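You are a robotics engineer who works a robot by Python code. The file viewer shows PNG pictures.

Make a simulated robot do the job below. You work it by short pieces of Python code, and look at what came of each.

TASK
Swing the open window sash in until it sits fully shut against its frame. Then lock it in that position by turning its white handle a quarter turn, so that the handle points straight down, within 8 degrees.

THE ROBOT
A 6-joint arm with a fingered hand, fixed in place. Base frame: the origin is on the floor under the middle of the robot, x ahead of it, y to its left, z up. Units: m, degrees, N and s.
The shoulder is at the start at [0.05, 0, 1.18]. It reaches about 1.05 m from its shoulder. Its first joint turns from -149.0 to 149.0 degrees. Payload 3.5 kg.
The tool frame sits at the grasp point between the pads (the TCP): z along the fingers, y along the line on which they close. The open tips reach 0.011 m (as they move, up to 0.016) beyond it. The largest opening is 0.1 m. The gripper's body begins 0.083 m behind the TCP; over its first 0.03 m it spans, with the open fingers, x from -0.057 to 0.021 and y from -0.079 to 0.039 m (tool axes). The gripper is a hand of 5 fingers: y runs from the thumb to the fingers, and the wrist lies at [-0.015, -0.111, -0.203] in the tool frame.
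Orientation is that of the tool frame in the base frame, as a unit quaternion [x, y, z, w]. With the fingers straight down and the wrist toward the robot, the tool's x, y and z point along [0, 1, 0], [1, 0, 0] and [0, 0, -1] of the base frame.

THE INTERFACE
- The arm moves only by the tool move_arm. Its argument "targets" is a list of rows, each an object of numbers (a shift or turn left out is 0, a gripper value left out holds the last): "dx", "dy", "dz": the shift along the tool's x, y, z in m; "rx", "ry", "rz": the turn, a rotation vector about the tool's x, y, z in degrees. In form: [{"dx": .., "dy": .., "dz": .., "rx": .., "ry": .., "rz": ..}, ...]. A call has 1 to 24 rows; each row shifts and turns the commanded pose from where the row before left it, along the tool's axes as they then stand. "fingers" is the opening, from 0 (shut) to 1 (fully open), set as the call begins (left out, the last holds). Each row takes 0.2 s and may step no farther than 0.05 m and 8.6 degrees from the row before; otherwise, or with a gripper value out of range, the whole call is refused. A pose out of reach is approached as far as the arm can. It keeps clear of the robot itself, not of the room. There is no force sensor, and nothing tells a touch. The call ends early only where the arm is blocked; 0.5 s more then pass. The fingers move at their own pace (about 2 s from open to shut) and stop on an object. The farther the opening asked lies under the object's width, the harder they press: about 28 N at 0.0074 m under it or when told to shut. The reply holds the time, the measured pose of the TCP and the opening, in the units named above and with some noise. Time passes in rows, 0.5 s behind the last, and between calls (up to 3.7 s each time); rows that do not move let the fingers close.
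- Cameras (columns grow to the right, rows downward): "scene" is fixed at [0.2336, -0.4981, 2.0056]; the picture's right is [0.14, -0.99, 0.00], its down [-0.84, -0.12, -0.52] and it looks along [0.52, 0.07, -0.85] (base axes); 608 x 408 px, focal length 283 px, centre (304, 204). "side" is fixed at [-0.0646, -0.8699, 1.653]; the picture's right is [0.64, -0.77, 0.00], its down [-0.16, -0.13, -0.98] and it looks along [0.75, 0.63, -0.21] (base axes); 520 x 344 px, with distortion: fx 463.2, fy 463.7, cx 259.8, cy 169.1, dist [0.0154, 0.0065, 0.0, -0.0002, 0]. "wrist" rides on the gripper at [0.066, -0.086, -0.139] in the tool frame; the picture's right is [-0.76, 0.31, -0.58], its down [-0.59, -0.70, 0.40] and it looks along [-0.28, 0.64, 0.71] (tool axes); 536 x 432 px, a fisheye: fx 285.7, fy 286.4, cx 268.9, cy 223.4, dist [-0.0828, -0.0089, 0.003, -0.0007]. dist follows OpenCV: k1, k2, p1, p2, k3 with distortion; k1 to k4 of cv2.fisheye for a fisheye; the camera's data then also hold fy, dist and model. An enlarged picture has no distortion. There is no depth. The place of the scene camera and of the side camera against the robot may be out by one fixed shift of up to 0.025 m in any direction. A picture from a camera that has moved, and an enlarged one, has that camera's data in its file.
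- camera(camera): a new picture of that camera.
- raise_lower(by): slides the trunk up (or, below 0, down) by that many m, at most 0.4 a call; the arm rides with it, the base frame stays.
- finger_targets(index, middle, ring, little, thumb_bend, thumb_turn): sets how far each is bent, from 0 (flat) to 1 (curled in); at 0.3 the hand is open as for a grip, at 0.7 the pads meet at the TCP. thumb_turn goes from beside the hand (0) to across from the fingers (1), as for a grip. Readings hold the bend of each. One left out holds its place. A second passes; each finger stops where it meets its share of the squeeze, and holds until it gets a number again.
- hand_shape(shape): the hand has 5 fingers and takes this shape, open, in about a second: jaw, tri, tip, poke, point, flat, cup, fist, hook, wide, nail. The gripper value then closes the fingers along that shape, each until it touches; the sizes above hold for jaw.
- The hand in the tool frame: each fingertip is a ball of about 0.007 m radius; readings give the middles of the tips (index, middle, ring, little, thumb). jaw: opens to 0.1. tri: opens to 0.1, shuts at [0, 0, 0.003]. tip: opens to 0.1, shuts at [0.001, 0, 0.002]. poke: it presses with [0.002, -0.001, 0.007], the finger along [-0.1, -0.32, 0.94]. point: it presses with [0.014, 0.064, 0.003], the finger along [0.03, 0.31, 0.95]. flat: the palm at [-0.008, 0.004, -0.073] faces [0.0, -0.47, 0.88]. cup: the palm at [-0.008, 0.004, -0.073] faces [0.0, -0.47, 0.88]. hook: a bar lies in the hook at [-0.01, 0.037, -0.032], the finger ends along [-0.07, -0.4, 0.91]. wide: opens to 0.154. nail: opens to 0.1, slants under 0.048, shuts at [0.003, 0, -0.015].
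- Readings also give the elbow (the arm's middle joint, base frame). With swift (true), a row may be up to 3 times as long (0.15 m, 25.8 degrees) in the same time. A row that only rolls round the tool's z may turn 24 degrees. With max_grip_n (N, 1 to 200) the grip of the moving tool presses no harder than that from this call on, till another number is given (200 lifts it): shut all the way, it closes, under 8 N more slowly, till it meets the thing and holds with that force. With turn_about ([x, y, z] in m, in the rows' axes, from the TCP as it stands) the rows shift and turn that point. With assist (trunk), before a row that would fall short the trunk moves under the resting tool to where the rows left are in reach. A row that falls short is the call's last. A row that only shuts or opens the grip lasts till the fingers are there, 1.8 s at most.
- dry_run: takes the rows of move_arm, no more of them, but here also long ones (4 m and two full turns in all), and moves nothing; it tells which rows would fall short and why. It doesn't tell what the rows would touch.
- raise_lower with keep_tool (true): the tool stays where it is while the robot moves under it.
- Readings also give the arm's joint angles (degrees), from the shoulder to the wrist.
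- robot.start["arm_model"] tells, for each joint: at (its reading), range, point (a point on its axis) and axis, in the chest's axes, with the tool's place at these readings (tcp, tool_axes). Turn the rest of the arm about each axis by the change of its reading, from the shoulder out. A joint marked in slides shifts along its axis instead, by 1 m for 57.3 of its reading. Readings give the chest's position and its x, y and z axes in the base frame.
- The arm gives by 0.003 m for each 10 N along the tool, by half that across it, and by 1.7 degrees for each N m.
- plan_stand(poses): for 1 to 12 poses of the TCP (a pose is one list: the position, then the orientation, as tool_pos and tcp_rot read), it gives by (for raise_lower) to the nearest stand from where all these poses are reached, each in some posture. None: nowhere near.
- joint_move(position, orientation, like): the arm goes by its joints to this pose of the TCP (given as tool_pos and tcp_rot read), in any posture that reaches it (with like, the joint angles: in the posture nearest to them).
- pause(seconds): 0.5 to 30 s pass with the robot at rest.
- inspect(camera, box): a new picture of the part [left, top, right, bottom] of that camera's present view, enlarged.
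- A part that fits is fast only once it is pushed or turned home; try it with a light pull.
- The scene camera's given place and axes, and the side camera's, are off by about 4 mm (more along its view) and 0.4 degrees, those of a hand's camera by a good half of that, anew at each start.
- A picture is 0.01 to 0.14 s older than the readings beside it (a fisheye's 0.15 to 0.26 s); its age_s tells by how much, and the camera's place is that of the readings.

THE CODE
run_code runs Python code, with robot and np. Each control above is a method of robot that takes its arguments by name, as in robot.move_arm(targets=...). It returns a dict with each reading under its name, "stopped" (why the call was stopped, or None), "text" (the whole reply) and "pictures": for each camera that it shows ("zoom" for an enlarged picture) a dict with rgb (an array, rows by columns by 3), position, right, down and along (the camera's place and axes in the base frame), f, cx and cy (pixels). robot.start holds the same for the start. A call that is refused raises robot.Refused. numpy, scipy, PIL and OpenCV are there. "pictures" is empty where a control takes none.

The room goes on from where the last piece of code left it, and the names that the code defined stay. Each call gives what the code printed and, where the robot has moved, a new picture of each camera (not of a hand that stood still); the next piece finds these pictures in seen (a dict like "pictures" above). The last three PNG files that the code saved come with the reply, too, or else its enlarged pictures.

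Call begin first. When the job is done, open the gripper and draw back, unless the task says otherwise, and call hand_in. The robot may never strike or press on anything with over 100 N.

Request:
begin()

```text
The code runs in /workdir/runs/start0.
clock: 0.0
tool_pos: [0.7311, -0.1318, 1.5188]
tcp_rot: [0.707, 0.707, 0.0, 0.0]
opening: 0.0998
shape: jaw
bend: [0.3, 0.3, 0.3, 0.3, 0.3, 0.98]
fingertips: [[0.0058, 0.0549, -0.0003], [-0.0111, 0.0568, 0.0036], [-0.0283, 0.0573, 0.0002], [-0.0429, 0.0536, -0.0211], [0.0, -0.0586, 0.0031]]
joint angles: [14.4, 132.6, 0.0, 18.3, 8.7, -96.4, -10.6]
elbow: [0.5467, -0.1304, 1.6555]
trunk travel left (down, up): [-0.675, 0.035]
chest position: [-0.0014, -0.0003, 1.1796]
chest axes: [[1.0, -0.0004, 0.0006], [0.0004, 1.0, -0.0003], [-0.0006, 0.0003, 1.0]]
at 0 s; pictures: scene, wrist, side
```

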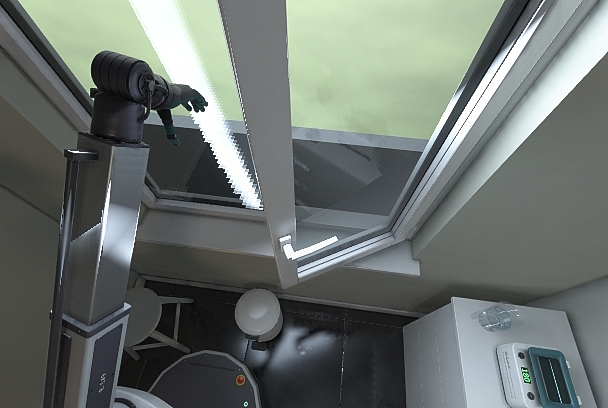

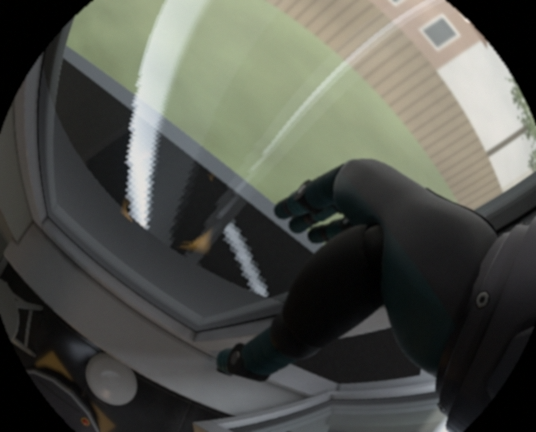

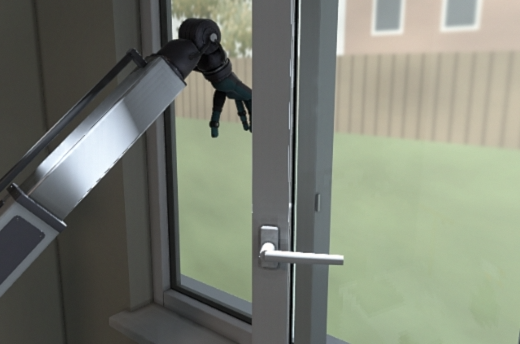

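```python
import numpy as np, cv2
from PIL import Image
s=robot.start
for k,v in s.items():
    if k not in('pictures',): print(k, v)
for k,p in s['pictures'].items():
    print(k,{a:b for a,b in p.items() if a!='rgb'})
for k in ['scene','side','wrist']:
    im=Image.fromarray(s['pictures'][k]['rgb']); im.resize((im.width*2,im.height*2),Image.LANCZOS).save(f'{k}_big.png')
```

```text
stopped None
text clock: 0.0
tool_pos: [0.7311, -0.1318, 1.5188]
tcp_rot: [0.707, 0.707, 0.0, 0.0]
opening: 0.0998
shape: jaw
bend: [0.3, 0.3, 0.3, 0.3, 0.3, 0.98]
fingertips: [[0.0058, 0.0549, -0.0003], [-0.0111, 0.0568, 0.0036], [-0.0283, 0.0573, 0.0002], [-0.0429, 0.0536, -0.0211], [0.0, -0.0586, 0.0031]]
joint angles: [14.4, 132.6, 0.0, 18.3, 8.7, -96.4, -10.6]
elbow: [0.5467, -0.1304, 1.6555]
trunk travel left (down, up): [-0.675, 0.035]
chest position: [-0.0014, -0.0003, 1.1796]
chest axes: [[1.0, -0.0004, 0.0006], [0.0004, 1.0, -0.0003], [-0.0006, 0.0003, 1.0]]
clock 0.0
tool_pos [0.7311, -0.1318, 1.5188]
tcp_rot [0.707, 0.707, 0.0, 0.0]
opening 0.0998
shape jaw
bend [0.3, 0.3, 0.3, 0.3, 0.3, 0.98]
fingertips [[0.0058, 0.0549, -0.0003], [-0.0111, 0.0568, 0.0036], [-0.0283, 0.0573, 0.0002], [-0.0429, 0.0536, -0.0211], [0.0, -0.0586, 0.0031]]
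joint angles [14.4, 132.6, 0.0, 18.3, 8.7, -96.4, -10.6]
elbow [0.5467, -0.1304, 1.6555]
trunk travel left (down, up) [-0.675, 0.035]
chest position [-0.0014, -0.0003, 1.1796]
chest axes [[1.0, -0.0004, 0.0006], [0.0004, 1.0, -0.0003], [-0.0006, 0.0003, 1.0]]
arm_model {'at': [14.42, 132.59, 0.0, 18.31, 8.66, -96.39, -10.61], 'range': [[-147.0, 147.0], [38.0, 138.0], [0.0, 0.0], [0.0, 19.0], [-164.0, 164.0], [-115.0, 115.0], [-172.0, 172.0]], 'point': [[0.0506, -0.0004, -0.1297], [0.0507, -0.0004, 0.0003], [0.3075, -0.0665, 0.2437], [0.5497, -0.1288, 0.4734], [0.5497, -0.1288, 0.4734], [0.6211, -0.1472, 0.541], [0.6602, -0.1472, 0.4891]], 'axis': [[-0.0006, 0.0003, -1.0], [-0.2491, -0.9685, -0.0002], [0.0, 0.0, 0.0], [0.7134, -0.1836, 0.6763], [0.7134, -0.1836, 0.6763], [-0.1476, -0.9828, -0.1111], [0.6014, 0.0, -0.7989]], 'slides': [False, False, False, True, False, False, False], 'tcp': [0.7322, -0.1322, 0.338], 'tool_axes': [[0.0005, 1.0, 0.0003], [1.0, -0.0005, -0.0005], [-0.0005, 0.0003, -1.0]]}
scene {'position': array([ 0.2336, -0.4981,  2.0056]), 'right': array([ 0.1365, -0.9906,  0.    ]), 'down': array([-0.8434, -0.1162, -0.5246]), 'along': array([ 0.5197,  0.0716, -0.8513]), 'f': 283.3, 'cx': 304.0, 'cy': 204.0, 'age_s': 0.05}
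wrist {'position': array([ 0.6456, -0.066 ,  1.6564]), 'right': array([ 0.3057, -0.7565,  0.578 ]), 'down': array([-0.7035, -0.5885, -0.3984]), 'along': array([ 0.6416, -0.2849, -0.7122]), 'f': 285.7, 'cx': 268.9, 'cy': 223.4, 'fy': 286.4, 'dist': array([-0.0828, -0.0089,  0.003 , -0.0007]), 'model': 'fisheye', 'age_s': 0.23}
side {'position': array([-0.0646, -0.8699,  1.653 ]), 'right': array([ 0.6391, -0.7691,  0.    ]), 'down': array([-0.1585, -0.1317, -0.9785]), 'along': array([ 0.7526,  0.6254, -0.2061]), 'f': 463.2, 'cx': 259.8, 'cy': 169.1, 'fy': 463.7, 'dist': array([ 0.0154,  0.0065,  0.    , -0.0002,  0.    ]), 'model': 'radial', 'age_s': 0.036}
at 0 s; pictures: scene_big.png, side_big.png, wrist_big.png
```

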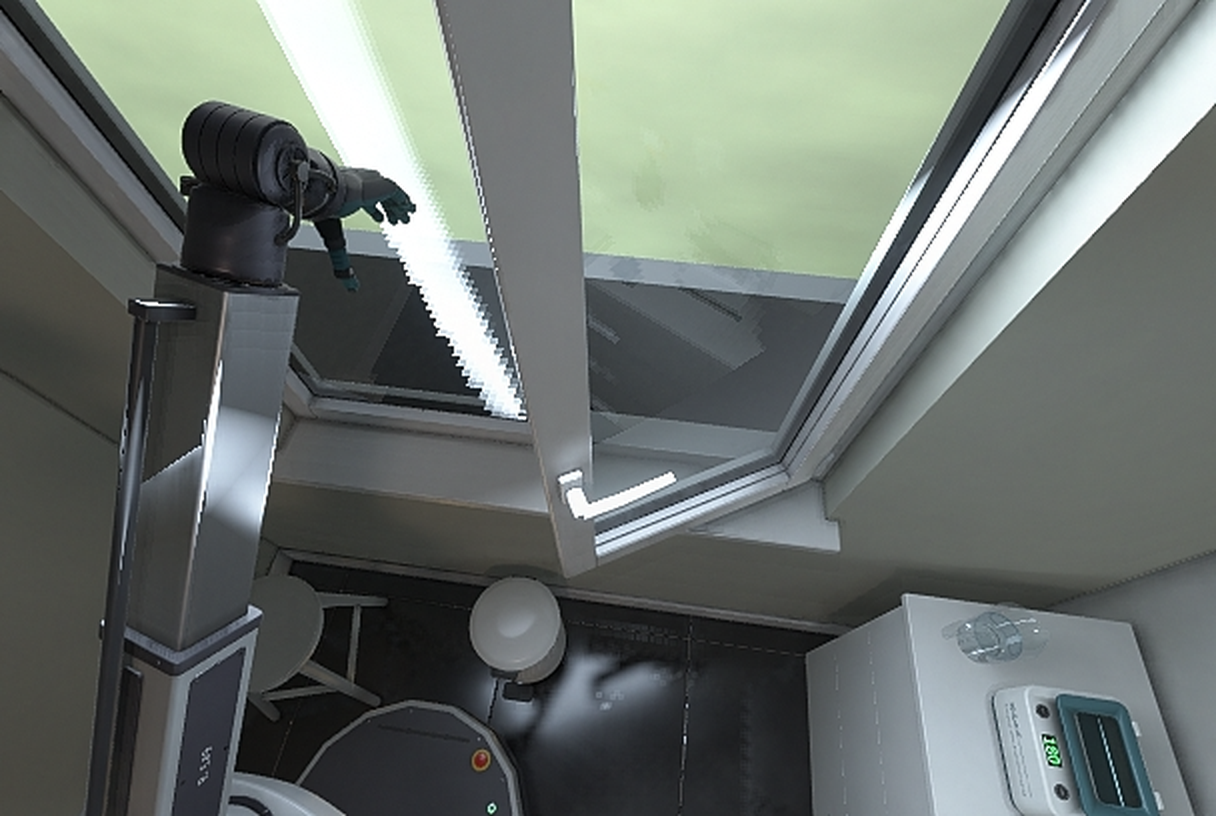

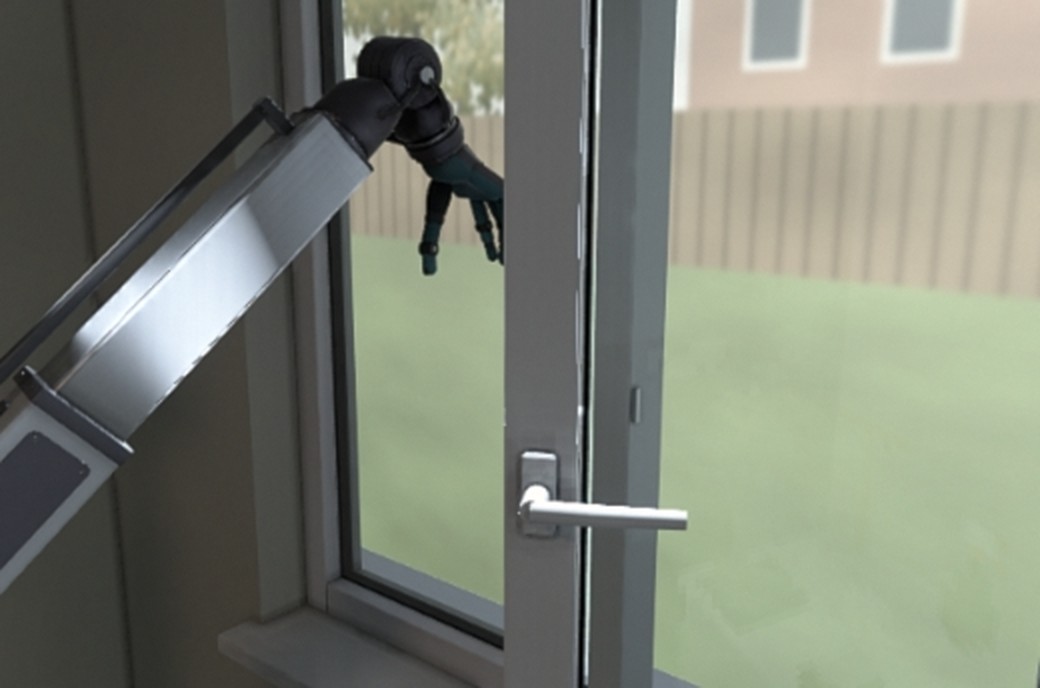

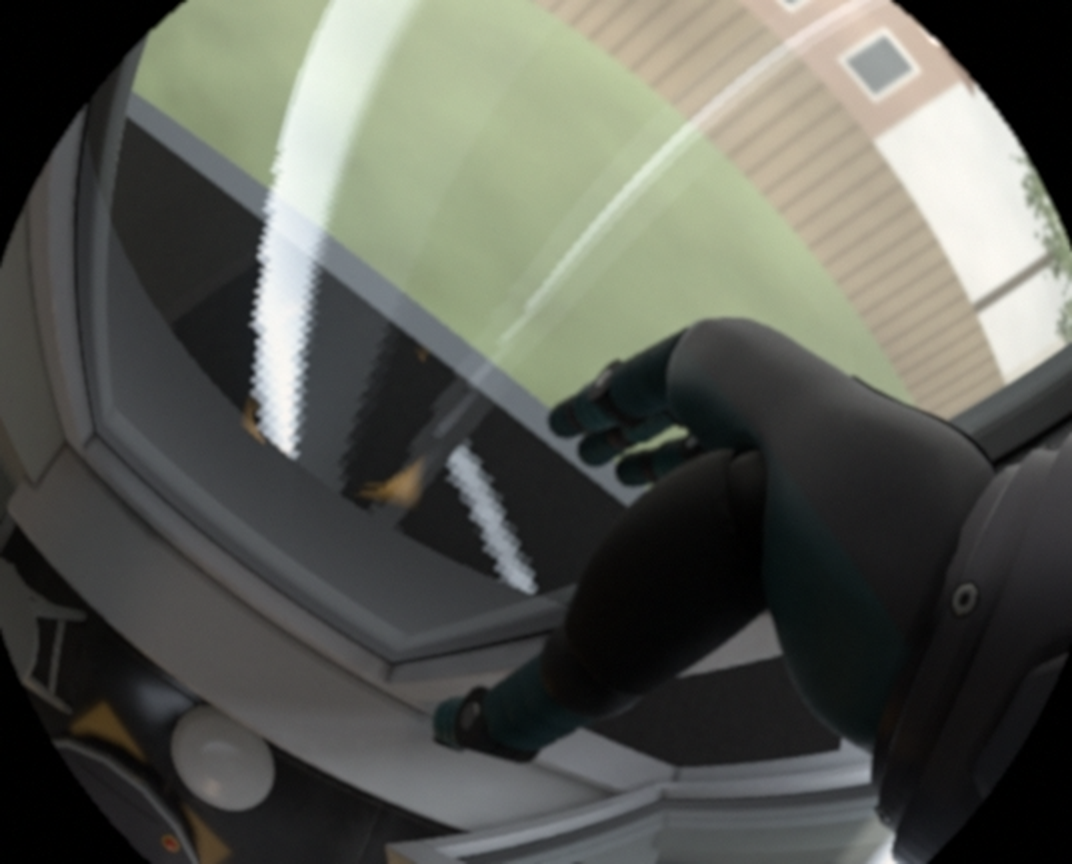

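```python
Z={}
def zoom(cam,box,name):
    r=robot.inspect(camera=cam,box=box); p=r['pictures']['zoom']; Z[name]=p
    Image.fromarray(p['rgb']).save(name+'.png'); print(name,p['rgb'].shape,{a:b for a,b in p.items() if a!='rgb'})
    return p
zoom('scene',[260,215,360,295],'z1')
zoom('side',[240,205,360,285],'z2')
zoom('scene',[340,190,460,290],'z3')
```

```text
z1 (408, 608, 3) {'position': array([ 0.2336, -0.4981,  2.0056]), 'right': array([ 0.1365, -0.9906,  0.    ]), 'down': array([-0.8434, -0.1162, -0.5246]), 'along': array([ 0.5197,  0.0716, -0.8513]), 'f': 1444.9, 'cx': 273.4, 'cy': -56.1, 'age_s': 0.05}
z2 (347, 520, 3) {'position': array([-0.0646, -0.8699,  1.653 ]), 'right': array([ 0.6391, -0.7691,  0.    ]), 'down': array([-0.1585, -0.1317, -0.9785]), 'along': array([ 0.7526,  0.6254, -0.2061]), 'f': 2009.0, 'cx': 85.8, 'cy': -155.2, 'age_s': 0.036}
z3 (408, 608, 3) {'position': array([ 0.2336, -0.4981,  2.0056]), 'right': array([ 0.1365, -0.9906,  0.    ]), 'down': array([-0.8434, -0.1162, -0.5246]), 'along': array([ 0.5197,  0.0716, -0.8513]), 'f': 1156.0, 'cx': -87.7, 'cy': 57.1, 'age_s': 0.05}
at 0 s; pictures: z1.png, z2.png, z3.png
```

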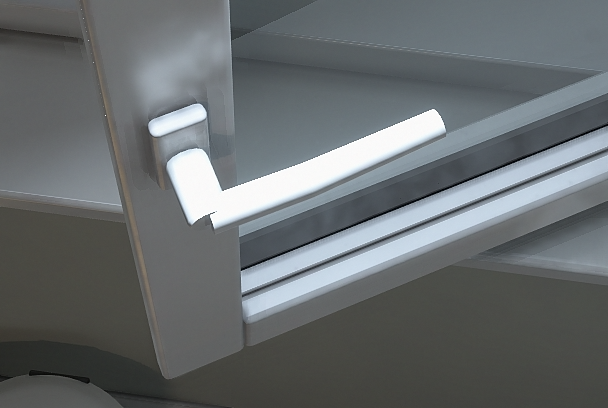

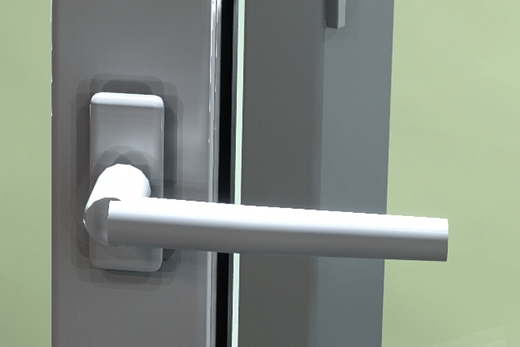

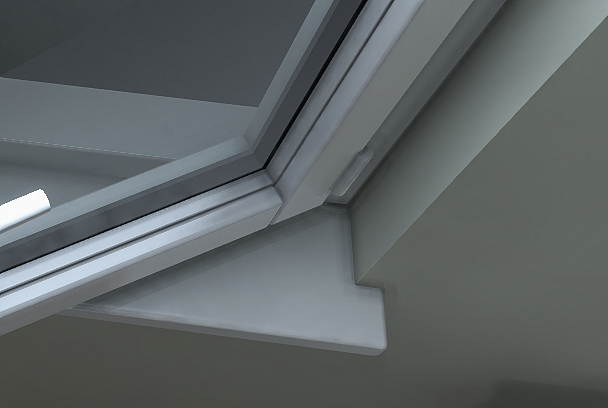

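```python
from scipy.spatial.transform import Rotation as Rot
def ray(p,u,v):
    if p.get('model')=='fisheye':
        K=np.array([[p['f'],0,p['cx']],[0,p['fy'],p['cy']],[0,0,1]])
        xd=(u-p['cx'])/p['f']; yd=(v-p['cy'])/p['fy']; rd=np.hypot(xd,yd); th=rd; k=p['dist']
        for _ in range(30):
            th=th-(th*(1+k[0]*th**2+k[1]*th**4+k[2]*th**6+k[3]*th**8)-rd)/(1+3*k[0]*th**2+5*k[1]*th**4+7*k[2]*th**6+9*k[3]*th**8)
        d=np.array([np.sin(th)*xd/max(rd,1e-9),np.sin(th)*yd/max(rd,1e-9),np.cos(th)])
    elif p.get('model')=='radial':
        K=np.array([[p['f'],0,p['cx']],[0,p['fy'],p['cy']],[0,0,1]])
        x=cv2.undistortPoints(np.array([[[u,v]]],float),K,np.array(p['dist'])).ravel(); d=np.array([x[0],x[1],1])
    else: d=np.array([(u-p['cx'])/p['f'],(v-p['cy'])/p['f'],1])
    w=d[0]*np.array(p['right'])+d[1]*np.array(p['down'])+d[2]*np.array(p['along'])
    return np.array(p['position'],float),w/np.linalg.norm(w)
def proj(p,X):
    d=np.array(X,float)-p['position']; c=np.array([d@p['right'],d@p['down'],d@p['along']])
    if p.get('model')=='fisheye':
        r=np.hypot(c[0],c[1]); th=np.arctan2(r,c[2]); k=p['dist']; td=th*(1+k[0]*th**2+k[1]*th**4+k[2]*th**6+k[3]*th**8)
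        return np.array([p['cx']+p['f']*td*c[0]/r,p['cy']+p['fy']*td*c[1]/r])
    x,y=c[0]/c[2],c[1]/c[2]
    if p.get('model')=='radial':
        k=p['dist']; r2=x*x+y*y; g=1+k[0]*r2+k[1]*r2*r2
        x,y=x*g+2*k[2]*x*y+k[3]*(r2+2*x*x),y*g+k[2]*(r2+2*y*y)+2*k[3]*x*y
        return np.array([p['cx']+p['f']*x,p['cy']+p['fy']*y])
    return np.array([p['cx']+p['f']*x,p['cy']+p['f']*y])
def tri(*rays):
    A=np.zeros((3,3));b=np.zeros(3)
    for o,d in rays:
        M=np.eye(3)-np.outer(d,d);A+=M;b+=M@o
    X=np.linalg.solve(A,b)
    return X.round(4),[round(float(np.linalg.norm(np.cross(X-o,d))),4) for o,d in rays]
def onpl(r,ax,val):
    o,d=r; return (o+d*(val-o[ax])/d[ax]).round(4)
print('tip',tri(ray(Z['z1'],441,122),ray(Z['z2'],448,240)))
print('neck end',tri(ray(Z['z1'],204,222),ray(Z['z2'],106,222)))
print('plate top L',tri(ray(Z['z1'],151,133),ray(Z['z2'],91,99)))
print('plate top R',tri(ray(Z['z1'],206,114),ray(Z['z2'],163,100)))
```

```text
tip (array([ 0.535 , -0.5388,  1.3669]), [0.0007, 0.0007])
neck end (array([ 0.4698, -0.4339,  1.3667]), [0.0011, 0.0011])
plate top L (array([ 0.4954, -0.4063,  1.4011]), [0.0006, 0.0006])
plate top R (array([ 0.5081, -0.4302,  1.4024]), [0.0013, 0.0013])
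at 0 s; pictures: none, as the robot has not moved
```

```python
zoom('scene',[120,180,220,250],'z4')
zoom('side',[100,255,230,344],'z5')
zoom('side',[230,0,380,100],'z6')
```

```text
z4 (408, 608, 3) {'position': array([ 0.2336, -0.4981,  2.0056]), 'right': array([ 0.1365, -0.9906,  0.    ]), 'down': array([-0.8434, -0.1162, -0.5246]), 'along': array([ 0.5197,  0.0716, -0.8513]), 'f': 1651.4, 'cx': 1085.0, 'cy': 139.9, 'age_s': 0.05}
z5 (347, 520, 3) {'position': array([-0.0646, -0.8699,  1.653 ]), 'right': array([ 0.6391, -0.7691,  0.    ]), 'down': array([-0.1585, -0.1317, -0.9785]), 'along': array([ 0.7526,  0.6254, -0.2061]), 'f': 1809.9, 'cx': 629.3, 'cy': -334.4, 'age_s': 0.036}
z6 (347, 520, 3) {'position': array([-0.0646, -0.8699,  1.653 ]), 'right': array([ 0.6391, -0.7691,  0.    ]), 'down': array([-0.1585, -0.1317, -0.9785]), 'along': array([ 0.7526,  0.6254, -0.2061]), 'f': 1607.4, 'cx': 103.3, 'cy': 585.2, 'age_s': 0.036}
at 0 s; pictures: z4.png, z5.png, z6.png
```

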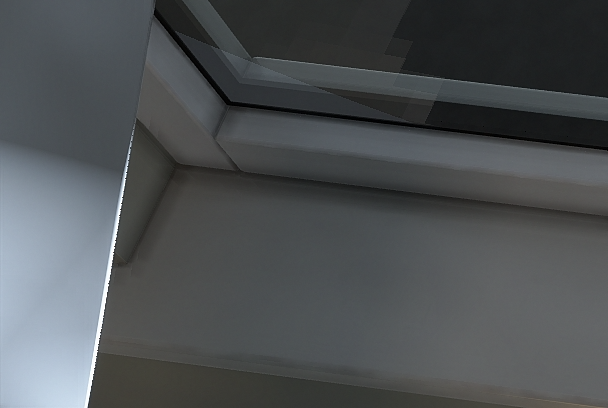

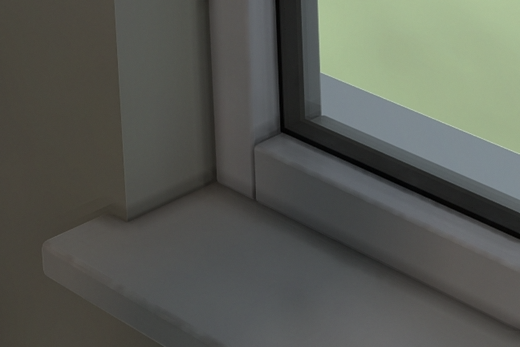

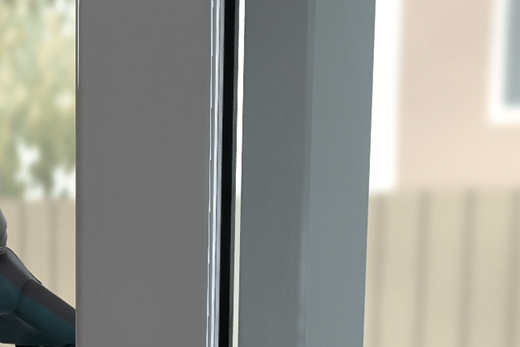

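```python
print('frame joint bottom',tri(ray(Z['z4'],241,172),ray(Z['z5'],255,200)))
print('frame/wall/sill',tri(ray(Z['z4'],176,163),ray(Z['z5'],217,181)))
print('glass corner',tri(ray(Z['z4'],229,103),ray(Z['z5'],283,130)))
print('reveal corner',tri(ray(Z['z4'],127,264),ray(Z['z5'],127,220)))
zs=tri(ray(Z['z4'],241,172),ray(Z['z5'],255,200))[0][2]
for n,(u,v) in dict(corner=(351,207),reveal=(357,284),sillback=(382,289),sillfront=(385,349),sill2=(65,311)).items(): print(n,onpl(ray(Z['z3'],u,v),2,zs))
for z in (zs+.01,zs+.02,zs+.03,zs+.04,zs+.05):
    print(z,'sash BL',onpl(ray(Z['z1'],167,379),2,z),'sash joint',onpl(ray(Z['z1'],245,348),2,z),'joint R',onpl(ray(Z['z3'],272,224),2,z),'BR',onpl(ray(Z['z3'],325,204),2,z),'hinge',onpl(ray(Z['z3'],337,195),2,z+0.04))
```

```text
frame joint bottom (array([0.7758, 0.2221, 0.9279]), [0.0002, 0.0002])
frame/wall/sill (array([0.7783, 0.2755, 0.9256]), [0.0004, 0.0004])
glass corner (array([0.8063, 0.2214, 0.9777]), [0.0, 0.0])
reveal corner (array([0.6891, 0.2724, 0.9293]), [0.0002, 0.0002])
corner [ 0.7754 -0.8725  0.9279]
reveal [ 0.6929 -0.8734  0.9279]
sillback [ 0.691  -0.8972  0.9279]
sillfront [ 0.6308 -0.8956  0.9279]
sill2 [ 0.6266 -0.5926  0.9279]
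0.9379 sash BL [ 0.5041 -0.3822  0.9379] sash joint [ 0.5344 -0.4354  0.9379] joint R [ 0.7408 -0.79    0.9379] BR [ 0.7701 -0.8433  0.9379] hinge [ 0.7613 -0.8424  0.9779]
0.9479 sash BL [ 0.5015 -0.3833  0.9479] sash joint [ 0.5316 -0.436   0.9479] joint R [ 0.7361 -0.7872  0.9479] BR [ 0.7651 -0.8401  0.9479] hinge [ 0.7561 -0.8391  0.9879]
0.9579 sash BL [ 0.499  -0.3844  0.9579] sash joint [ 0.5287 -0.4366  0.9579] joint R [ 0.7313 -0.7845  0.9579] BR [ 0.76   -0.8369  0.9579] hinge [ 0.751  -0.8357  0.9979]
0.9679 sash BL [ 0.4965 -0.3855  0.9679] sash joint [ 0.5259 -0.4372  0.9679] joint R [ 0.7266 -0.7818  0.9679] BR [ 0.755  -0.8336  0.9679] hinge [ 0.7459 -0.8324  1.0079]
0.9779 sash BL [ 0.4939 -0.3865  0.9779] sash joint [ 0.5231 -0.4378  0.9779] joint R [ 0.7218 -0.779   0.9779] BR [ 0.75   -0.8304  0.9779] hinge [ 0.7407 -0.829   1.0179]
at 0 s; pictures: none, as the robot has not moved
```

```python
last=robot.start
def pose(r=None):
    r=r or last; return np.array(r['tool_pos']),Rot.from_quat(r['tcp_rot'])
cmdP,cmdR=np.array(last['tool_pos']),Rot.from_quat(last['tcp_rot'])
def rows_for(path,P0=None,R0=None):
    P=cmdP if P0 is None else P0; R=cmdR if R0 is None else R0; rows=[]
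    for P1,R1 in path:
        d=R.inv().apply(P1-P); rv=(R.inv()*R1).as_rotvec(degrees=True)
        rows.append(dict(dx=float(d[0]),dy=float(d[1]),dz=float(d[2]),rx=float(rv[0]),ry=float(rv[1]),rz=float(rv[2]))); P,R=P1,R1
    return rows
def line(P1,R1=None,step=0.03,ang=6,P0=None,R0=None):
    P0=cmdP if P0 is None else P0; R0=cmdR if R0 is None else R0
    R1=R0 if R1 is None else R1; P1=np.array(P1,float)
    rv=(R0.inv()*R1).as_rotvec(); n=max(1,int(np.ceil(max(np.linalg.norm(P1-P0)/step,np.degrees(np.linalg.norm(rv))/ang))))
    return [(P0+(P1-P0)*i/n,R0*Rot.from_rotvec(rv*i/n)) for i in range(1,n+1)]
def show(r):
    print('t',r['clock'],'pos',r['tool_pos'],'rot',r['tcp_rot'],'open',r['opening'],'stopped',r['stopped'],'J',r['joint angles'])
def go(path,**kw):
    global cmdP,cmdR,last
    for i in range(0,len(path),24):
        seg=path[i:i+24]
        r=robot.move_arm(targets=rows_for(seg),**kw); last=r
        cmdP,cmdR=seg[-1]
        P,R=pose(r); show(r); print('   err mm',((P-cmdP)*1000).round(1),'deg',(R*cmdR.inv()).as_rotvec(degrees=True).round(2))
        if r['stopped']: print(r['text']); break
    return r
def tips(r=None):
    r=r or last; P,R=pose(r); return P+R.apply(np.array(r['fingertips']))
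r=go(line(cmdP+[-0.15,0,0]))
print(r['text'])
T=tips(); print(T)
for c in ('scene','side'):
    p=robot.camera(camera=c)['pictures'][c]; uv=proj(p,T[4]); m=proj(p,cmdP); w=45
    z=zoom(c,[int(m[0]-w*1.5),int(m[1]-w),int(m[0]+w*1.5),int(m[1]+w)],'c_'+c)
    im=z['rgb'].copy()
    for t in T: cv2.circle(im,tuple(int(round(a)) for a in proj(z,t)),3,(255,0,0),1); print(proj(z,t).round(1))
    Image.fromarray(im).resize((im.shape[1]*2,im.shape[0]*2),Image.LANCZOS).save('c_'+c+'.png')
```

```text
t 1.9 pos [0.6234, -0.1324, 1.5165] rot [0.707, 0.707, 0.0, 0.0] open 0.0998 stopped None J [17.7, 138.0, 0.0, 14.1, 10.7, -102.0, -12.0]
   err mm [42.3 -0.6 -2.3] deg [0. 0. 0.]
clock: 1.9
tool_pos: [0.6234, -0.1324, 1.5165]
tcp_rot: [0.707, 0.707, 0.0, 0.0]
opening: 0.0998
shape: jaw
bend: [0.3, 0.3, 0.3, 0.3, 0.3, 0.98]
fingertips: [[0.0058, 0.0549, -0.0003], [-0.0111, 0.0568, 0.0036], [-0.0283, 0.0573, 0.0002], [-0.0429, 0.0536, -0.0211], [0.0, -0.0586, 0.0031]]
joint angles: [17.7, 138.0, 0.0, 14.1, 10.7, -102.0, -12.0]
elbow: [0.4505, -0.1287, 1.6455]
out of reach, approached as far as the arm can: row 5 (row 5: joint 2 at its end (1 is at the shoulder); short by 0.016 m and 0.0 degrees)
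joints allow a turn about the tool's z of: [0.0, -40.0]
trunk travel left (down, up): [-0.675, 0.035]
chest position: [-0.0016, -0.0003, 1.1796]
chest axes: [[1.0, 0.0, 0.0008], [0.0, 1.0, -0.0003], [-0.0008, 0.0003, 1.0]]
[[ 0.6783 -0.1266  1.5168]
 [ 0.6802 -0.1435  1.5129]
 [ 0.6807 -0.1607  1.5163]
 [ 0.677  -0.1753  1.5376]
 [ 0.5648 -0.1324  1.5134]]
c_scene (408, 608, 3) {'position': array([ 0.2336, -0.4981,  2.0056]), 'right': array([ 0.1365, -0.9906,  0.    ]), 'down': array([-0.8434, -0.1162, -0.5246]), 'along': array([ 0.5197,  0.0716, -0.8513]), 'f': 1276.0, 'cx': 954.8, 'cy': 370.6, 'age_s': 0.041}
[372.9  64.2]
[407.6  70.1]
[436.9  68. ]
[447.4  45.8]
[299.4 239.1]
c_side (347, 520, 3) {'position': array([-0.0646, -0.8699,  1.653 ]), 'right': array([ 0.6391, -0.7691,  0.    ]), 'down': array([-0.1585, -0.1317, -0.9785]), 'along': array([ 0.7526,  0.6254, -0.2061]), 'f': 1786.9, 'cx': 546.1, 'cy': 300.8, 'age_s': 0.027}
[381.5 160.9]
[404.6 169.6]
[426.5 166.2]
[440.1 131.8]
[240.2 189. ]
at 2 s; pictures: scene, wrist, side, c_scene.png, c_side.png
```

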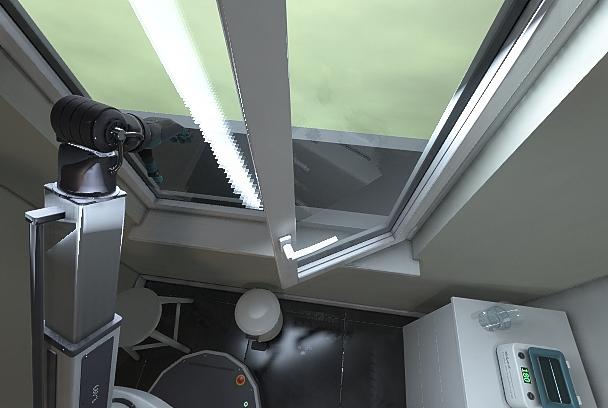

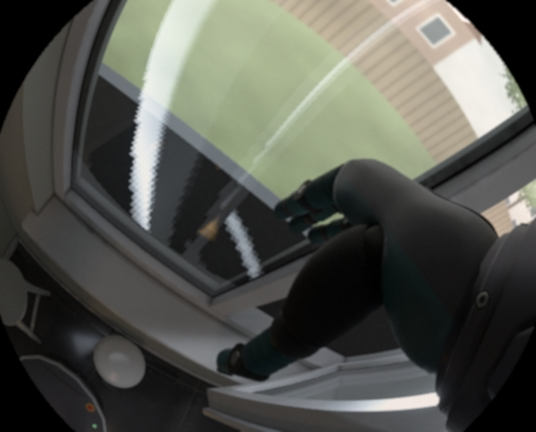

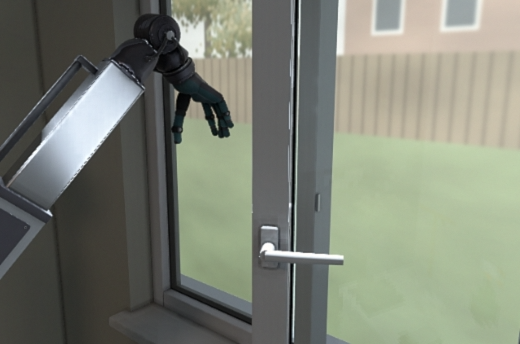

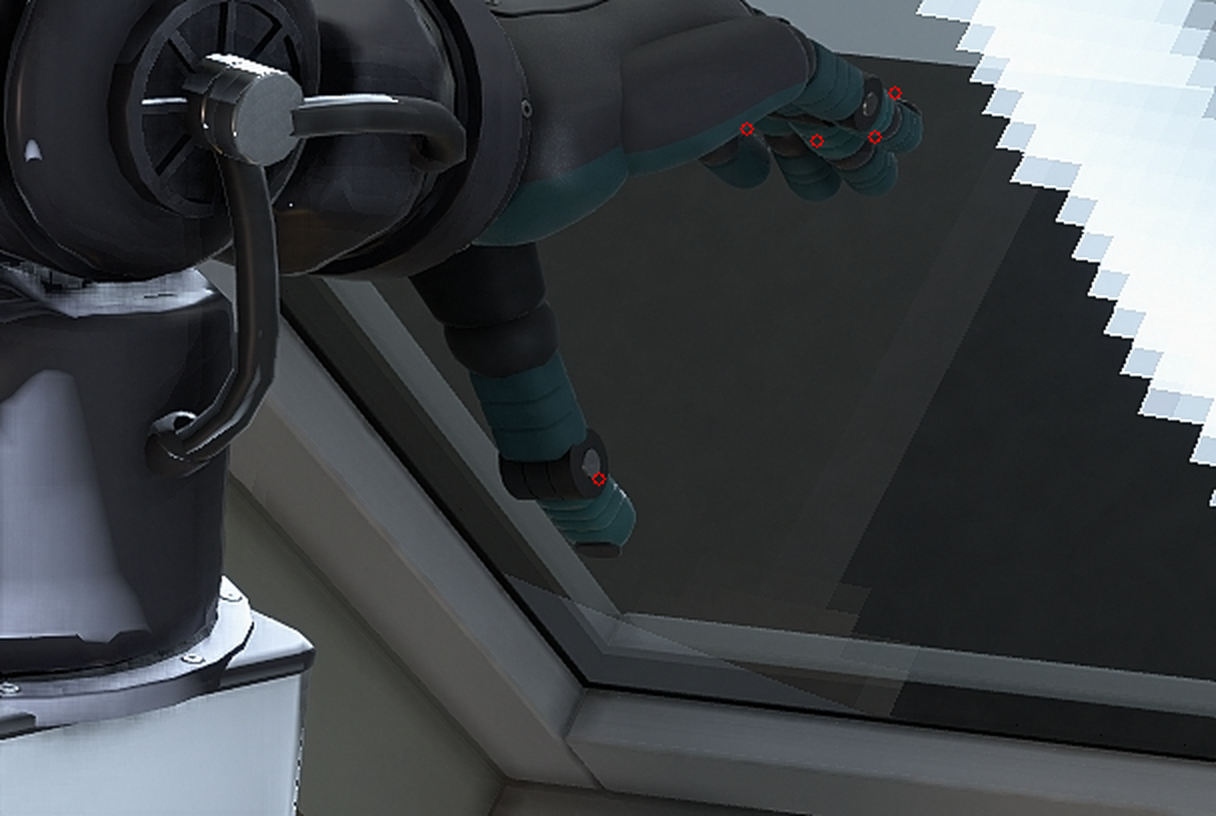

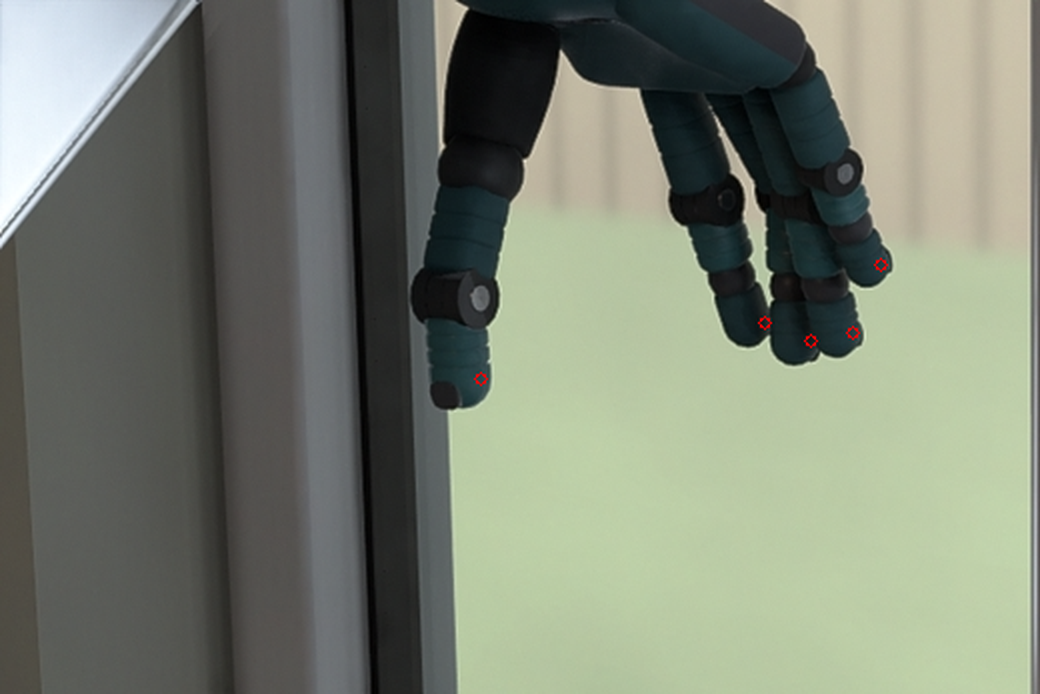

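```python
sc=[(745,165),(815,175),(873,172),(900,128),(607,525)]; sd=[(743,323),(794,340),(838,333),(868,264),(460,382)]
D=[]
for a,b,t in zip(sc,sd,T):
    X,e=tri(ray(Z['c_scene'],a[0]/2,a[1]/2),ray(Z['c_side'],b[0]/2,b[1]/2)); D.append(t-X); print(t-X,e)
OFF=np.mean(D,0); print('true = cam +',OFF)
cmdP,cmdR=pose()
def RZ(a): return Rot.from_euler('z',a,degrees=True)
def RX(a): return Rot.from_euler('x',a,degrees=True)
def RY(a): return Rot.from_euler('y',a,degrees=True)
RH=Rot.from_matrix(np.array([[0,1,0],[0,0,1],[1,0,0]]).T)
print(RH.as_quat())
def pl(P,R): return [float(a) for a in list(P)+list(R.as_quat())]
poses=[pl([0.46,-0.44,1.47],RZ(25)*RH),pl([0.76,-0.34,1.47],RH),pl([0.71,-0.40,1.367],RH),pl([0.71,-0.345,1.31],RX(90)*RH),pl([0.6,-0.345,1.31],RX(90)*RH)]
print(robot.plan_stand(poses=poses)['text'])
for tgt,R in (([0.55,-0.15,1.47],RH),([0.46,-0.15,1.47],RH)):
    print(robot.dry_run(targets=rows_for(line(tgt,R)))['text'])
```

```text
[ 0.014   0.0058 -0.0015] [0.0001, 0.0001]
[ 0.0129  0.0058 -0.0015] [0.0005, 0.0005]
[ 0.0132  0.0058 -0.0016] [0.0007, 0.0007]
[ 0.0131  0.0069 -0.0015] [0.0004, 0.0004]
[ 0.014   0.0084 -0.0013] [0.0002, 0.0002]
true = cam + [ 0.01344  0.00654 -0.00148]
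[0.5 0.5 0.5 0.5]
by: -0.2
would fall short: row 1, 2, 3, 4, 5, 6, 7, 8, 9, 10, 11, 12, 13, 14 (row 1: joint 2 at its end (1 is at the shoulder); short by 0.004 m and 3.0 degrees; the last pose is in reach with the trunk moved by -0.2 m; with assist the robot looks for a place from which the rows are in reach)
fingertips at the last pose, as now bent (base frame): [[0.549, -0.144, 1.526], [0.553, -0.161, 1.528], [0.549, -0.178, 1.528], [0.528, -0.193, 1.524], [0.552, -0.15, 1.413]]
would fall short: row 1, 2, 3, 4, 5, 6, 7, 8, 9, 10, 11, 12, 13, 14, 15, 16 (row 1: joint 2 at its end (1 is at the shoulder); short by 0.009 m and 5.0 degrees; no clear posture reaches the last pose from here; with assist the robot looks for a place from which the rows are in reach)
fingertips at the last pose, as now bent (base frame): [[0.459, -0.144, 1.526], [0.463, -0.161, 1.528], [0.459, -0.178, 1.528], [0.438, -0.193, 1.524], [0.462, -0.15, 1.413]]
at 2 s; pictures: scene, wrist, side
```

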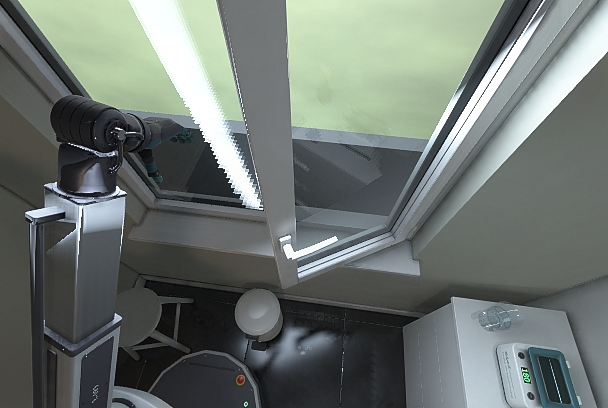

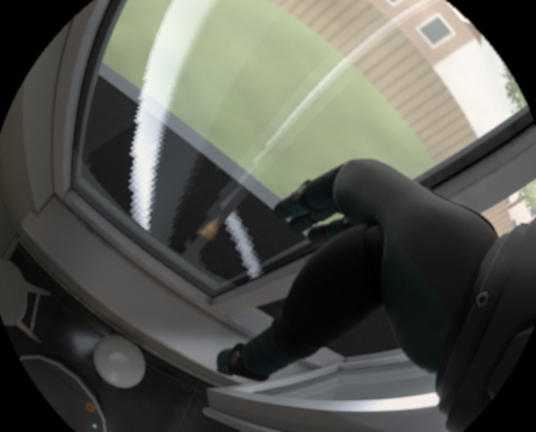

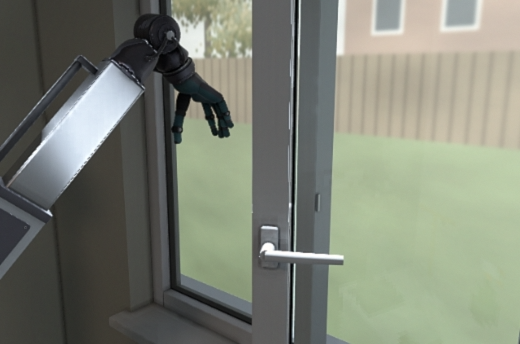

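```python
AM=robot.start['arm_model']
def fk(q,chest=None):
    chest=np.array(last['chest position']) if chest is None else np.array(chest)
    M=np.eye(4)
    for i in range(7):
        a=np.array(AM['axis'][i]); 
        if not a.any(): continue
        a=a/np.linalg.norm(a); d=q[i]-AM['at'][i]; Ti=np.eye(4)
        if AM['slides'][i]: Ti[:3,3]=a*d/57.3
        else:
            R=Rot.from_rotvec(a*np.radians(d)).as_matrix(); p=np.array(AM['point'][i]); Ti[:3,:3]=R; Ti[:3,3]=p-R@p
        M=M@Ti
    P=M[:3,:3]@np.array(AM['tcp'])+M[:3,3]+chest
    return P,Rot.from_matrix(M[:3,:3]@np.array(AM['tool_axes']).T)
from scipy.optimize import least_squares
def ik(P,R,q0,chest=None):
    idx=[0,1,3,4,5,6]
    def f(x):
        q=np.zeros(7);q[idx]=x;p,r=fk(q,chest);return np.r_[(p-P)*5,(r*R.inv()).as_rotvec()]
    s=least_squares(f,np.array(q0)[idx]);q=np.zeros(7);q[idx]=s.x;return q
def trace(path,q0=None,chest=None,every=1):
    q=np.array(last['joint angles'] if q0 is None else q0)
    for i,(P,R) in enumerate(path):
        q=ik(P,R,q,chest)
        if i%every==0 or i==len(path)-1: print(i,P.round(3),q.round(1))
    return q
print(fk(last['joint angles'])[0],last['tool_pos'])
W=np.array([-0.015,-0.111,-0.203])
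def chain(way,P0=None,R0=None,**kw):
    P0=cmdP if P0 is None else P0; R0=cmdR if R0 is None else R0; out=[]
    for P,R in way:
        out+=line(P,R,P0=P0,R0=R0,**kw); P0,R0=np.array(P,float),R
    return out
RP=RZ(25)*RH
way=[([0.58,-0.08,1.40],cmdR),([0.60,0.02,1.60],RZ(35)*RH),([0.50,-0.18,1.60],RZ(35)*RH),([0.43,-0.33,1.55],RZ(30)*RH),([0.45,-0.44,1.50],RP)]
path=chain(way); q=trace(path,every=2)
```

```text
[ 0.62369458 -0.13398376  1.51631089] [0.6234, -0.1324, 1.5165]
0 [ 0.615 -0.122  1.493] [  16.7  137.5    0.    12.7   10.1 -101.4  -11.4]
2 [ 0.597 -0.101  1.447] [ 14.8 136.1   0.    9.8   8.9 -99.9 -10.3]
4 [ 0.58 -0.08  1.4 ] [ 12.6 134.6   0.    7.1   7.6 -98.1  -9.1]
6 [ 0.582 -0.068  1.425] [ 14.6 136.5   0.    5.8  15.5 -90.4 -10.2]
8 [ 0.585 -0.055  1.45 ] [ 16.5 137.7   0.    4.6  23.8 -82.2 -12.2]
10 [ 0.587 -0.042  1.475] [ 18.2 137.8   0.    3.5  32.7 -73.5 -15.4]
12 [ 0.59 -0.03  1.5 ] [ 19.4 137.1   0.    2.4  42.4 -64.4 -20.3]
14 [ 0.592 -0.018  1.525] [ 19.7 135.4   0.    1.7  53.6 -55.5 -27.6]
16 [ 0.595 -0.005  1.55 ] [ 19.1 133.1   0.    1.2  67.4 -47.4 -38.7]
18 [0.597 0.008 1.575] [ 17.6 130.2   0.    1.3  85.  -41.6 -54.4]
20 [0.6  0.02 1.6 ] [ 15.4 127.2   0.    1.8 105.6 -39.7 -74. ]
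22 [ 0.575 -0.03   1.6  ] [ 23.2 127.7   0.    1.5 107.9 -45.5 -70.6]
24 [ 0.55 -0.08  1.6 ] [ 31.2 127.6   0.    1.5 111.  -51.5 -67.9]
26 [ 0.525 -0.13   1.6  ] [ 39.  127.1   0.    1.9 114.4 -57.5 -65.6]
28 [ 0.5  -0.18  1.6 ] [ 46.4 126.    0.    2.6 117.8 -63.3 -63.6]
30 [ 0.477 -0.23   1.583] [ 53.  123.5   0.    2.9 120.8 -68.  -63.9]
32 [ 0.453 -0.28   1.567] [ 59.  120.7   0.    3.5 123.2 -72.6 -64.3]
34 [ 0.43 -0.33  1.55] [ 64.4 117.8   0.    4.4 125.2 -77.  -64.9]
36 [ 0.438 -0.374  1.53 ] [ 65.8 114.4   0.    5.7 125.6 -78.5 -68.1]
38 [ 0.446 -0.418  1.51 ] [ 67.  111.2   0.    7.2 125.9 -79.7 -71.2]
39 [ 0.45 -0.44  1.5 ] [ 67.5 109.7   0.    8.  126.  -80.2 -72.6]
at 2 s; pictures: none, as the robot has not moved
```

```python
r=go(line([0.57,-0.07,1.37]))
print(r['text'])
last=robot.hand_shape(shape='poke'); print(last['text'])
```

```text
t 3.6 pos [0.5702, -0.0687, 1.3715] rot [0.708, 0.707, 0.001, 0.002] open 0.0998 stopped None J [11.8, 133.4, 0.0, 5.4, 7.0, -96.8, -8.6]
   err mm [0.2 1.3 1.5] deg [-0.08 -0.24 -0.08]
clock: 3.6
tool_pos: [0.5702, -0.0687, 1.3715]
tcp_rot: [0.708, 0.707, 0.001, 0.002]
opening: 0.0998
shape: jaw
bend: [0.3, 0.3, 0.3, 0.3, 0.3, 0.98]
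fingertips: [[0.0058, 0.0549, -0.0003], [-0.0111, 0.0568, 0.0036], [-0.0283, 0.0573, 0.0002], [-0.0429, 0.0536, -0.0211], [0.0, -0.0586, 0.0031]]
joint angles: [11.8, 133.4, 0.0, 5.4, 7.0, -96.8, -8.6]
elbow: [0.3899, -0.0701, 1.5039]
joints allow a turn about the tool's z of: [70.0, -40.0]
trunk travel left (down, up): [-0.675, 0.035]
chest position: [-0.0018, -0.0001, 1.1796]
chest axes: [[1.0, 0.0, 0.0009], [0.0, 1.0, -0.0005], [-0.0009, 0.0005, 1.0]]
clock: 5.2
tool_pos: [0.5698, -0.0688, 1.3716]
tcp_rot: [0.708, 0.707, 0.001, 0.001]
opening: 0.0
shape: poke
bend: [0.72, 0.89, 0.89, 0.91, 1.0, 0.94]
fingertips: [[0.0025, 0.0054, 0.0014], [-0.0084, -0.0096, -0.029], [-0.024, -0.0131, -0.0321], [-0.0372, -0.0139, -0.041], [0.0112, 0.0013, -0.0371]]
joint angles: [11.8, 133.4, 0.0, 5.4, 7.1, -96.9, -8.6]
elbow: [0.3899, -0.0701, 1.5039]
trunk travel left (down, up): [-0.675, 0.035]
chest position: [-0.0018, -0.0002, 1.1796]
chest axes: [[1.0, 0.0, 0.0009], [0.0, 1.0, -0.0005], [-0.0009, 0.0005, 1.0]]
at 5 s; pictures: scene, wrist, side
```

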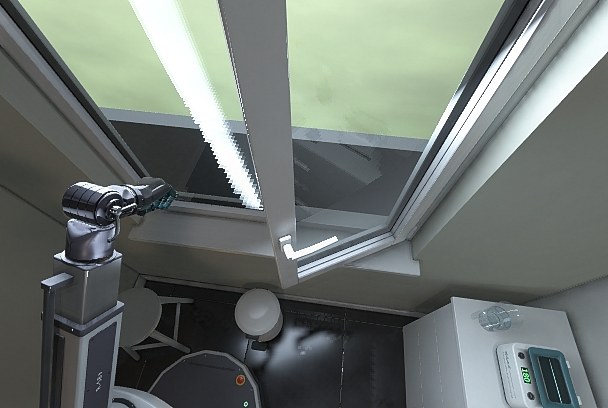

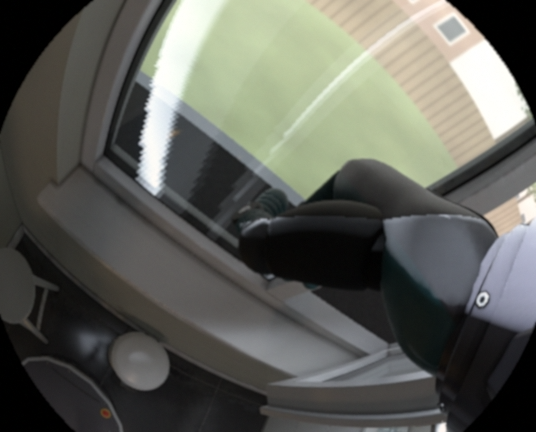

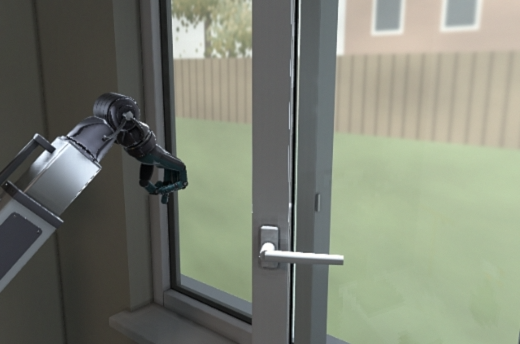

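```python
way=[([0.62,0.02,1.58],RZ(35)*RH),([0.52,-0.14,1.59],RZ(35)*RH)]
path=chain(way); q=trace(path,every=3)
d=robot.dry_run(targets=rows_for(path[:24]))['text']; print(d)
if 'would fall short' not in d: r=go(path)
```

```text
0 [ 0.573 -0.064  1.383] [ 12.6 134.3   0.    4.9  10.8 -92.9  -9.1]
3 [ 0.582 -0.048  1.422] [ 15.6 136.    0.    3.3  23.1 -80.4 -12.2]
6 [ 0.592 -0.031  1.462] [ 17.9 135.5   0.    1.9  37.  -66.9 -18.3]
9 [ 0.601 -0.014  1.501] [ 18.7 132.9   0.    1.   54.  -53.4 -29.6]
12 [0.611 0.003 1.541] [ 17.5 128.8   0.    1.   77.9 -42.7 -49.8]
15 [0.62 0.02 1.58] [ 14.7 124.1   0.    2.1 108.9 -40.1 -78.8]
18 [ 0.577 -0.049  1.584] [ 25.5 125.6   0.    1.4 110.6 -48.  -72.5]
21 [ 0.534 -0.117  1.589] [ 36.8 126.    0.    1.5 114.2 -56.3 -67.5]
22 [ 0.52 -0.14  1.59] [ 40.6 126.    0.    1.7 115.6 -59.  -66.1]
every row is in reach
fingertips at the last pose, as now bent (base frame): [[0.518, -0.136, 1.596], [0.501, -0.163, 1.581], [0.506, -0.178, 1.578], [0.507, -0.193, 1.577], [0.483, -0.152, 1.592]]
t 10.3 pos [0.5187, -0.1418, 1.592] rot [0.327, 0.627, 0.627, 0.327] open 0.0 stopped None J [40.7, 126.1, 0.0, 1.7, 115.5, -58.9, -65.9]
   err mm [-1.3 -1.8  2. ] deg [ 0.    0.   -0.09]
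at 10 s; pictures: scene, wrist, side
```

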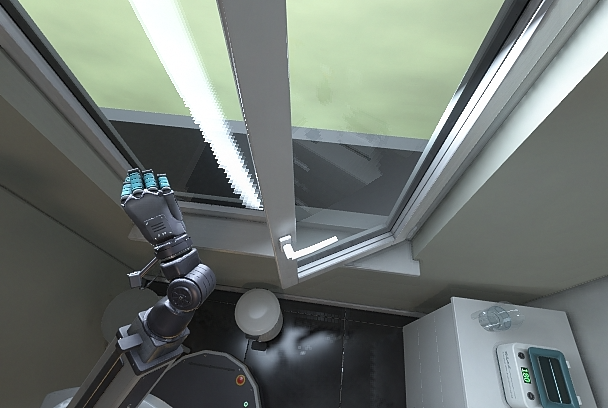

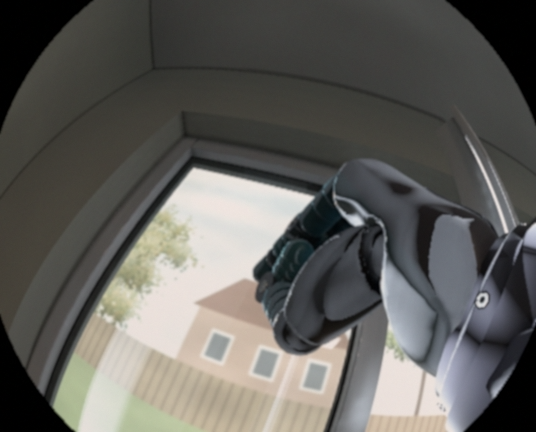

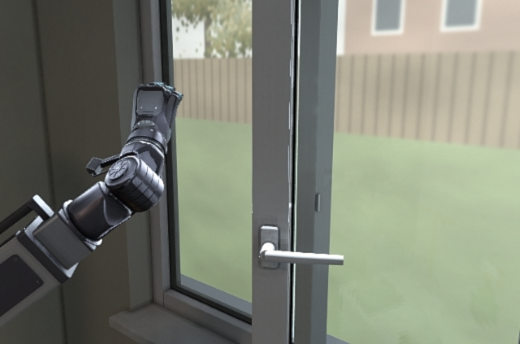

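```python
way=[([0.44,-0.29,1.56],RZ(32)*RH),([0.44,-0.40,1.52],RZ(28)*RH),([0.472,-0.435,1.49],RZ(25)*RH)]
path=chain(way); 
d=robot.dry_run(targets=rows_for(path[:24]))['text']; print(d)
if 'would fall short' not in d: r=go(path)
```

```text
every row is in reach
fingertips at the last pose, as now bent (base frame): [[0.469, -0.432, 1.493], [0.445, -0.456, 1.479], [0.444, -0.474, 1.474], [0.441, -0.486, 1.475], [0.432, -0.445, 1.488]]
t 13.8 pos [0.4715, -0.4352, 1.4905] rot [0.38, 0.596, 0.597, 0.379] open 0.0 stopped None J [65.3, 108.8, 0.0, 8.1, 125.5, -79.1, -74.5]
   err mm [-0.5 -0.2  0.5] deg [0.11 0.02 0.07]
at 14 s; pictures: scene, wrist, side
```

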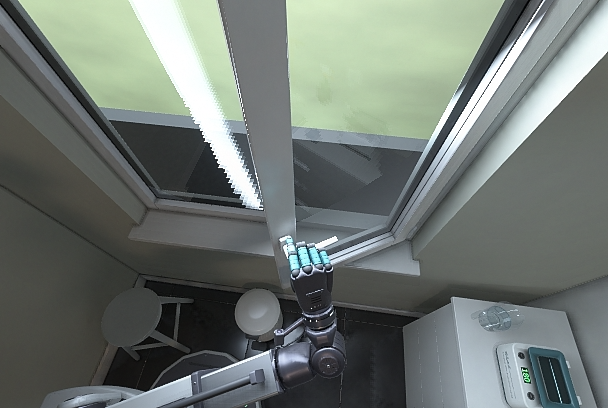

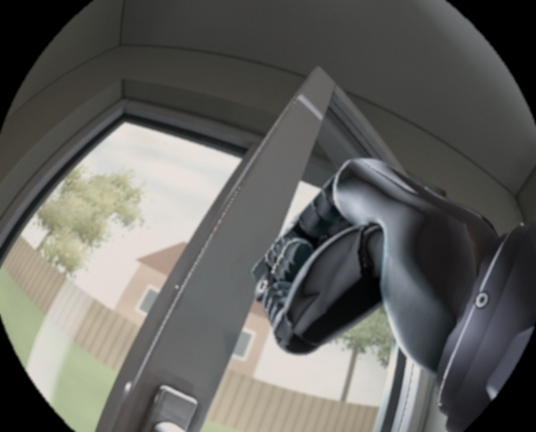

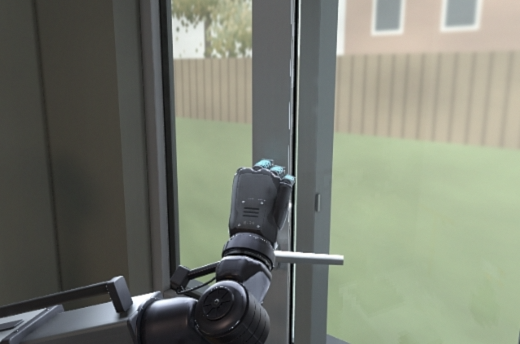

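```python
H=np.array([0.7715,-0.8335,0])
def sash(th,u,n,z): return H+RZ(th).apply([n,u,0])+[0,0,z]
def pushpose(th):
    R=RZ(min(25,max(0,th*0.83)))*RH
    return sash(th,0.495,0.007,1.49)-R.apply([0.002,0,0.008]),R
print(pushpose(36)[0],cmdP)
path=line(*pushpose(33),step=0.015)+[pushpose(t) for t in np.arange(32,17.9,-0.8)]
q=trace(path+[pushpose(t) for t in np.arange(17,-1,-2)],every=4)
r=go(path)
zoom('scene',[230,140,440,300],'a')
```

```text
[ 0.47980419 -0.43411565  1.49      ] [ 0.472 -0.435  1.49 ]
0 [ 0.482 -0.43   1.49 ] [ 64.3 108.8   0.    7.9 125.4 -78.3 -75.2]
4 [ 0.515 -0.412  1.49 ] [ 60.6 108.8   0.    7.9 124.7 -75.4 -77.3]
8 [ 0.539 -0.398  1.49 ] [ 57.8 109.    0.    7.6 123.9 -71.8 -79.6]
12 [ 0.563 -0.386  1.49 ] [ 55.  109.2   0.    7.3 123.1 -67.4 -82.5]
16 [ 0.589 -0.375  1.49 ] [ 52.1 109.2   0.    7.1 122.5 -62.9 -85.6]
20 [ 0.615 -0.366  1.49 ] [ 49.2 109.2   0.    7.1 122.3 -58.5 -88.8]
24 [ 0.676 -0.35   1.49 ] [ 42.7 108.9   0.    7.8 123.2 -48.6 -97.2]
28 [ 0.745 -0.341  1.49 ] [  36.4  108.     0.     9.4  127.2  -39.  -108.4]
29 [ 0.762 -0.341  1.49 ] [  35.   107.8    0.     9.9  128.8  -36.9 -111.7]
t 18.4 pos [0.6145, -0.3652, 1.4913] rot [0.428, 0.562, 0.562, 0.43] open 0.0 stopped None J [49.1, 109.2, 0.0, 7.2, 122.4, -58.4, -89.1]
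   err mm [-0.2  0.4  1.3] deg [-0.1  -0.13  0.02]
a (408, 608, 3) {'position': array([ 0.2336, -0.4981,  2.0056]), 'right': array([ 0.1365, -0.9906,  0.    ]), 'down': array([-0.8434, -0.1162, -0.5246]), 'along': array([ 0.5197,  0.0716, -0.8513]), 'f': 722.5, 'cx': 224.9, 'cy': 163.2, 'age_s': 0.03}
at 18 s; pictures: scene, wrist, side, a.png
```

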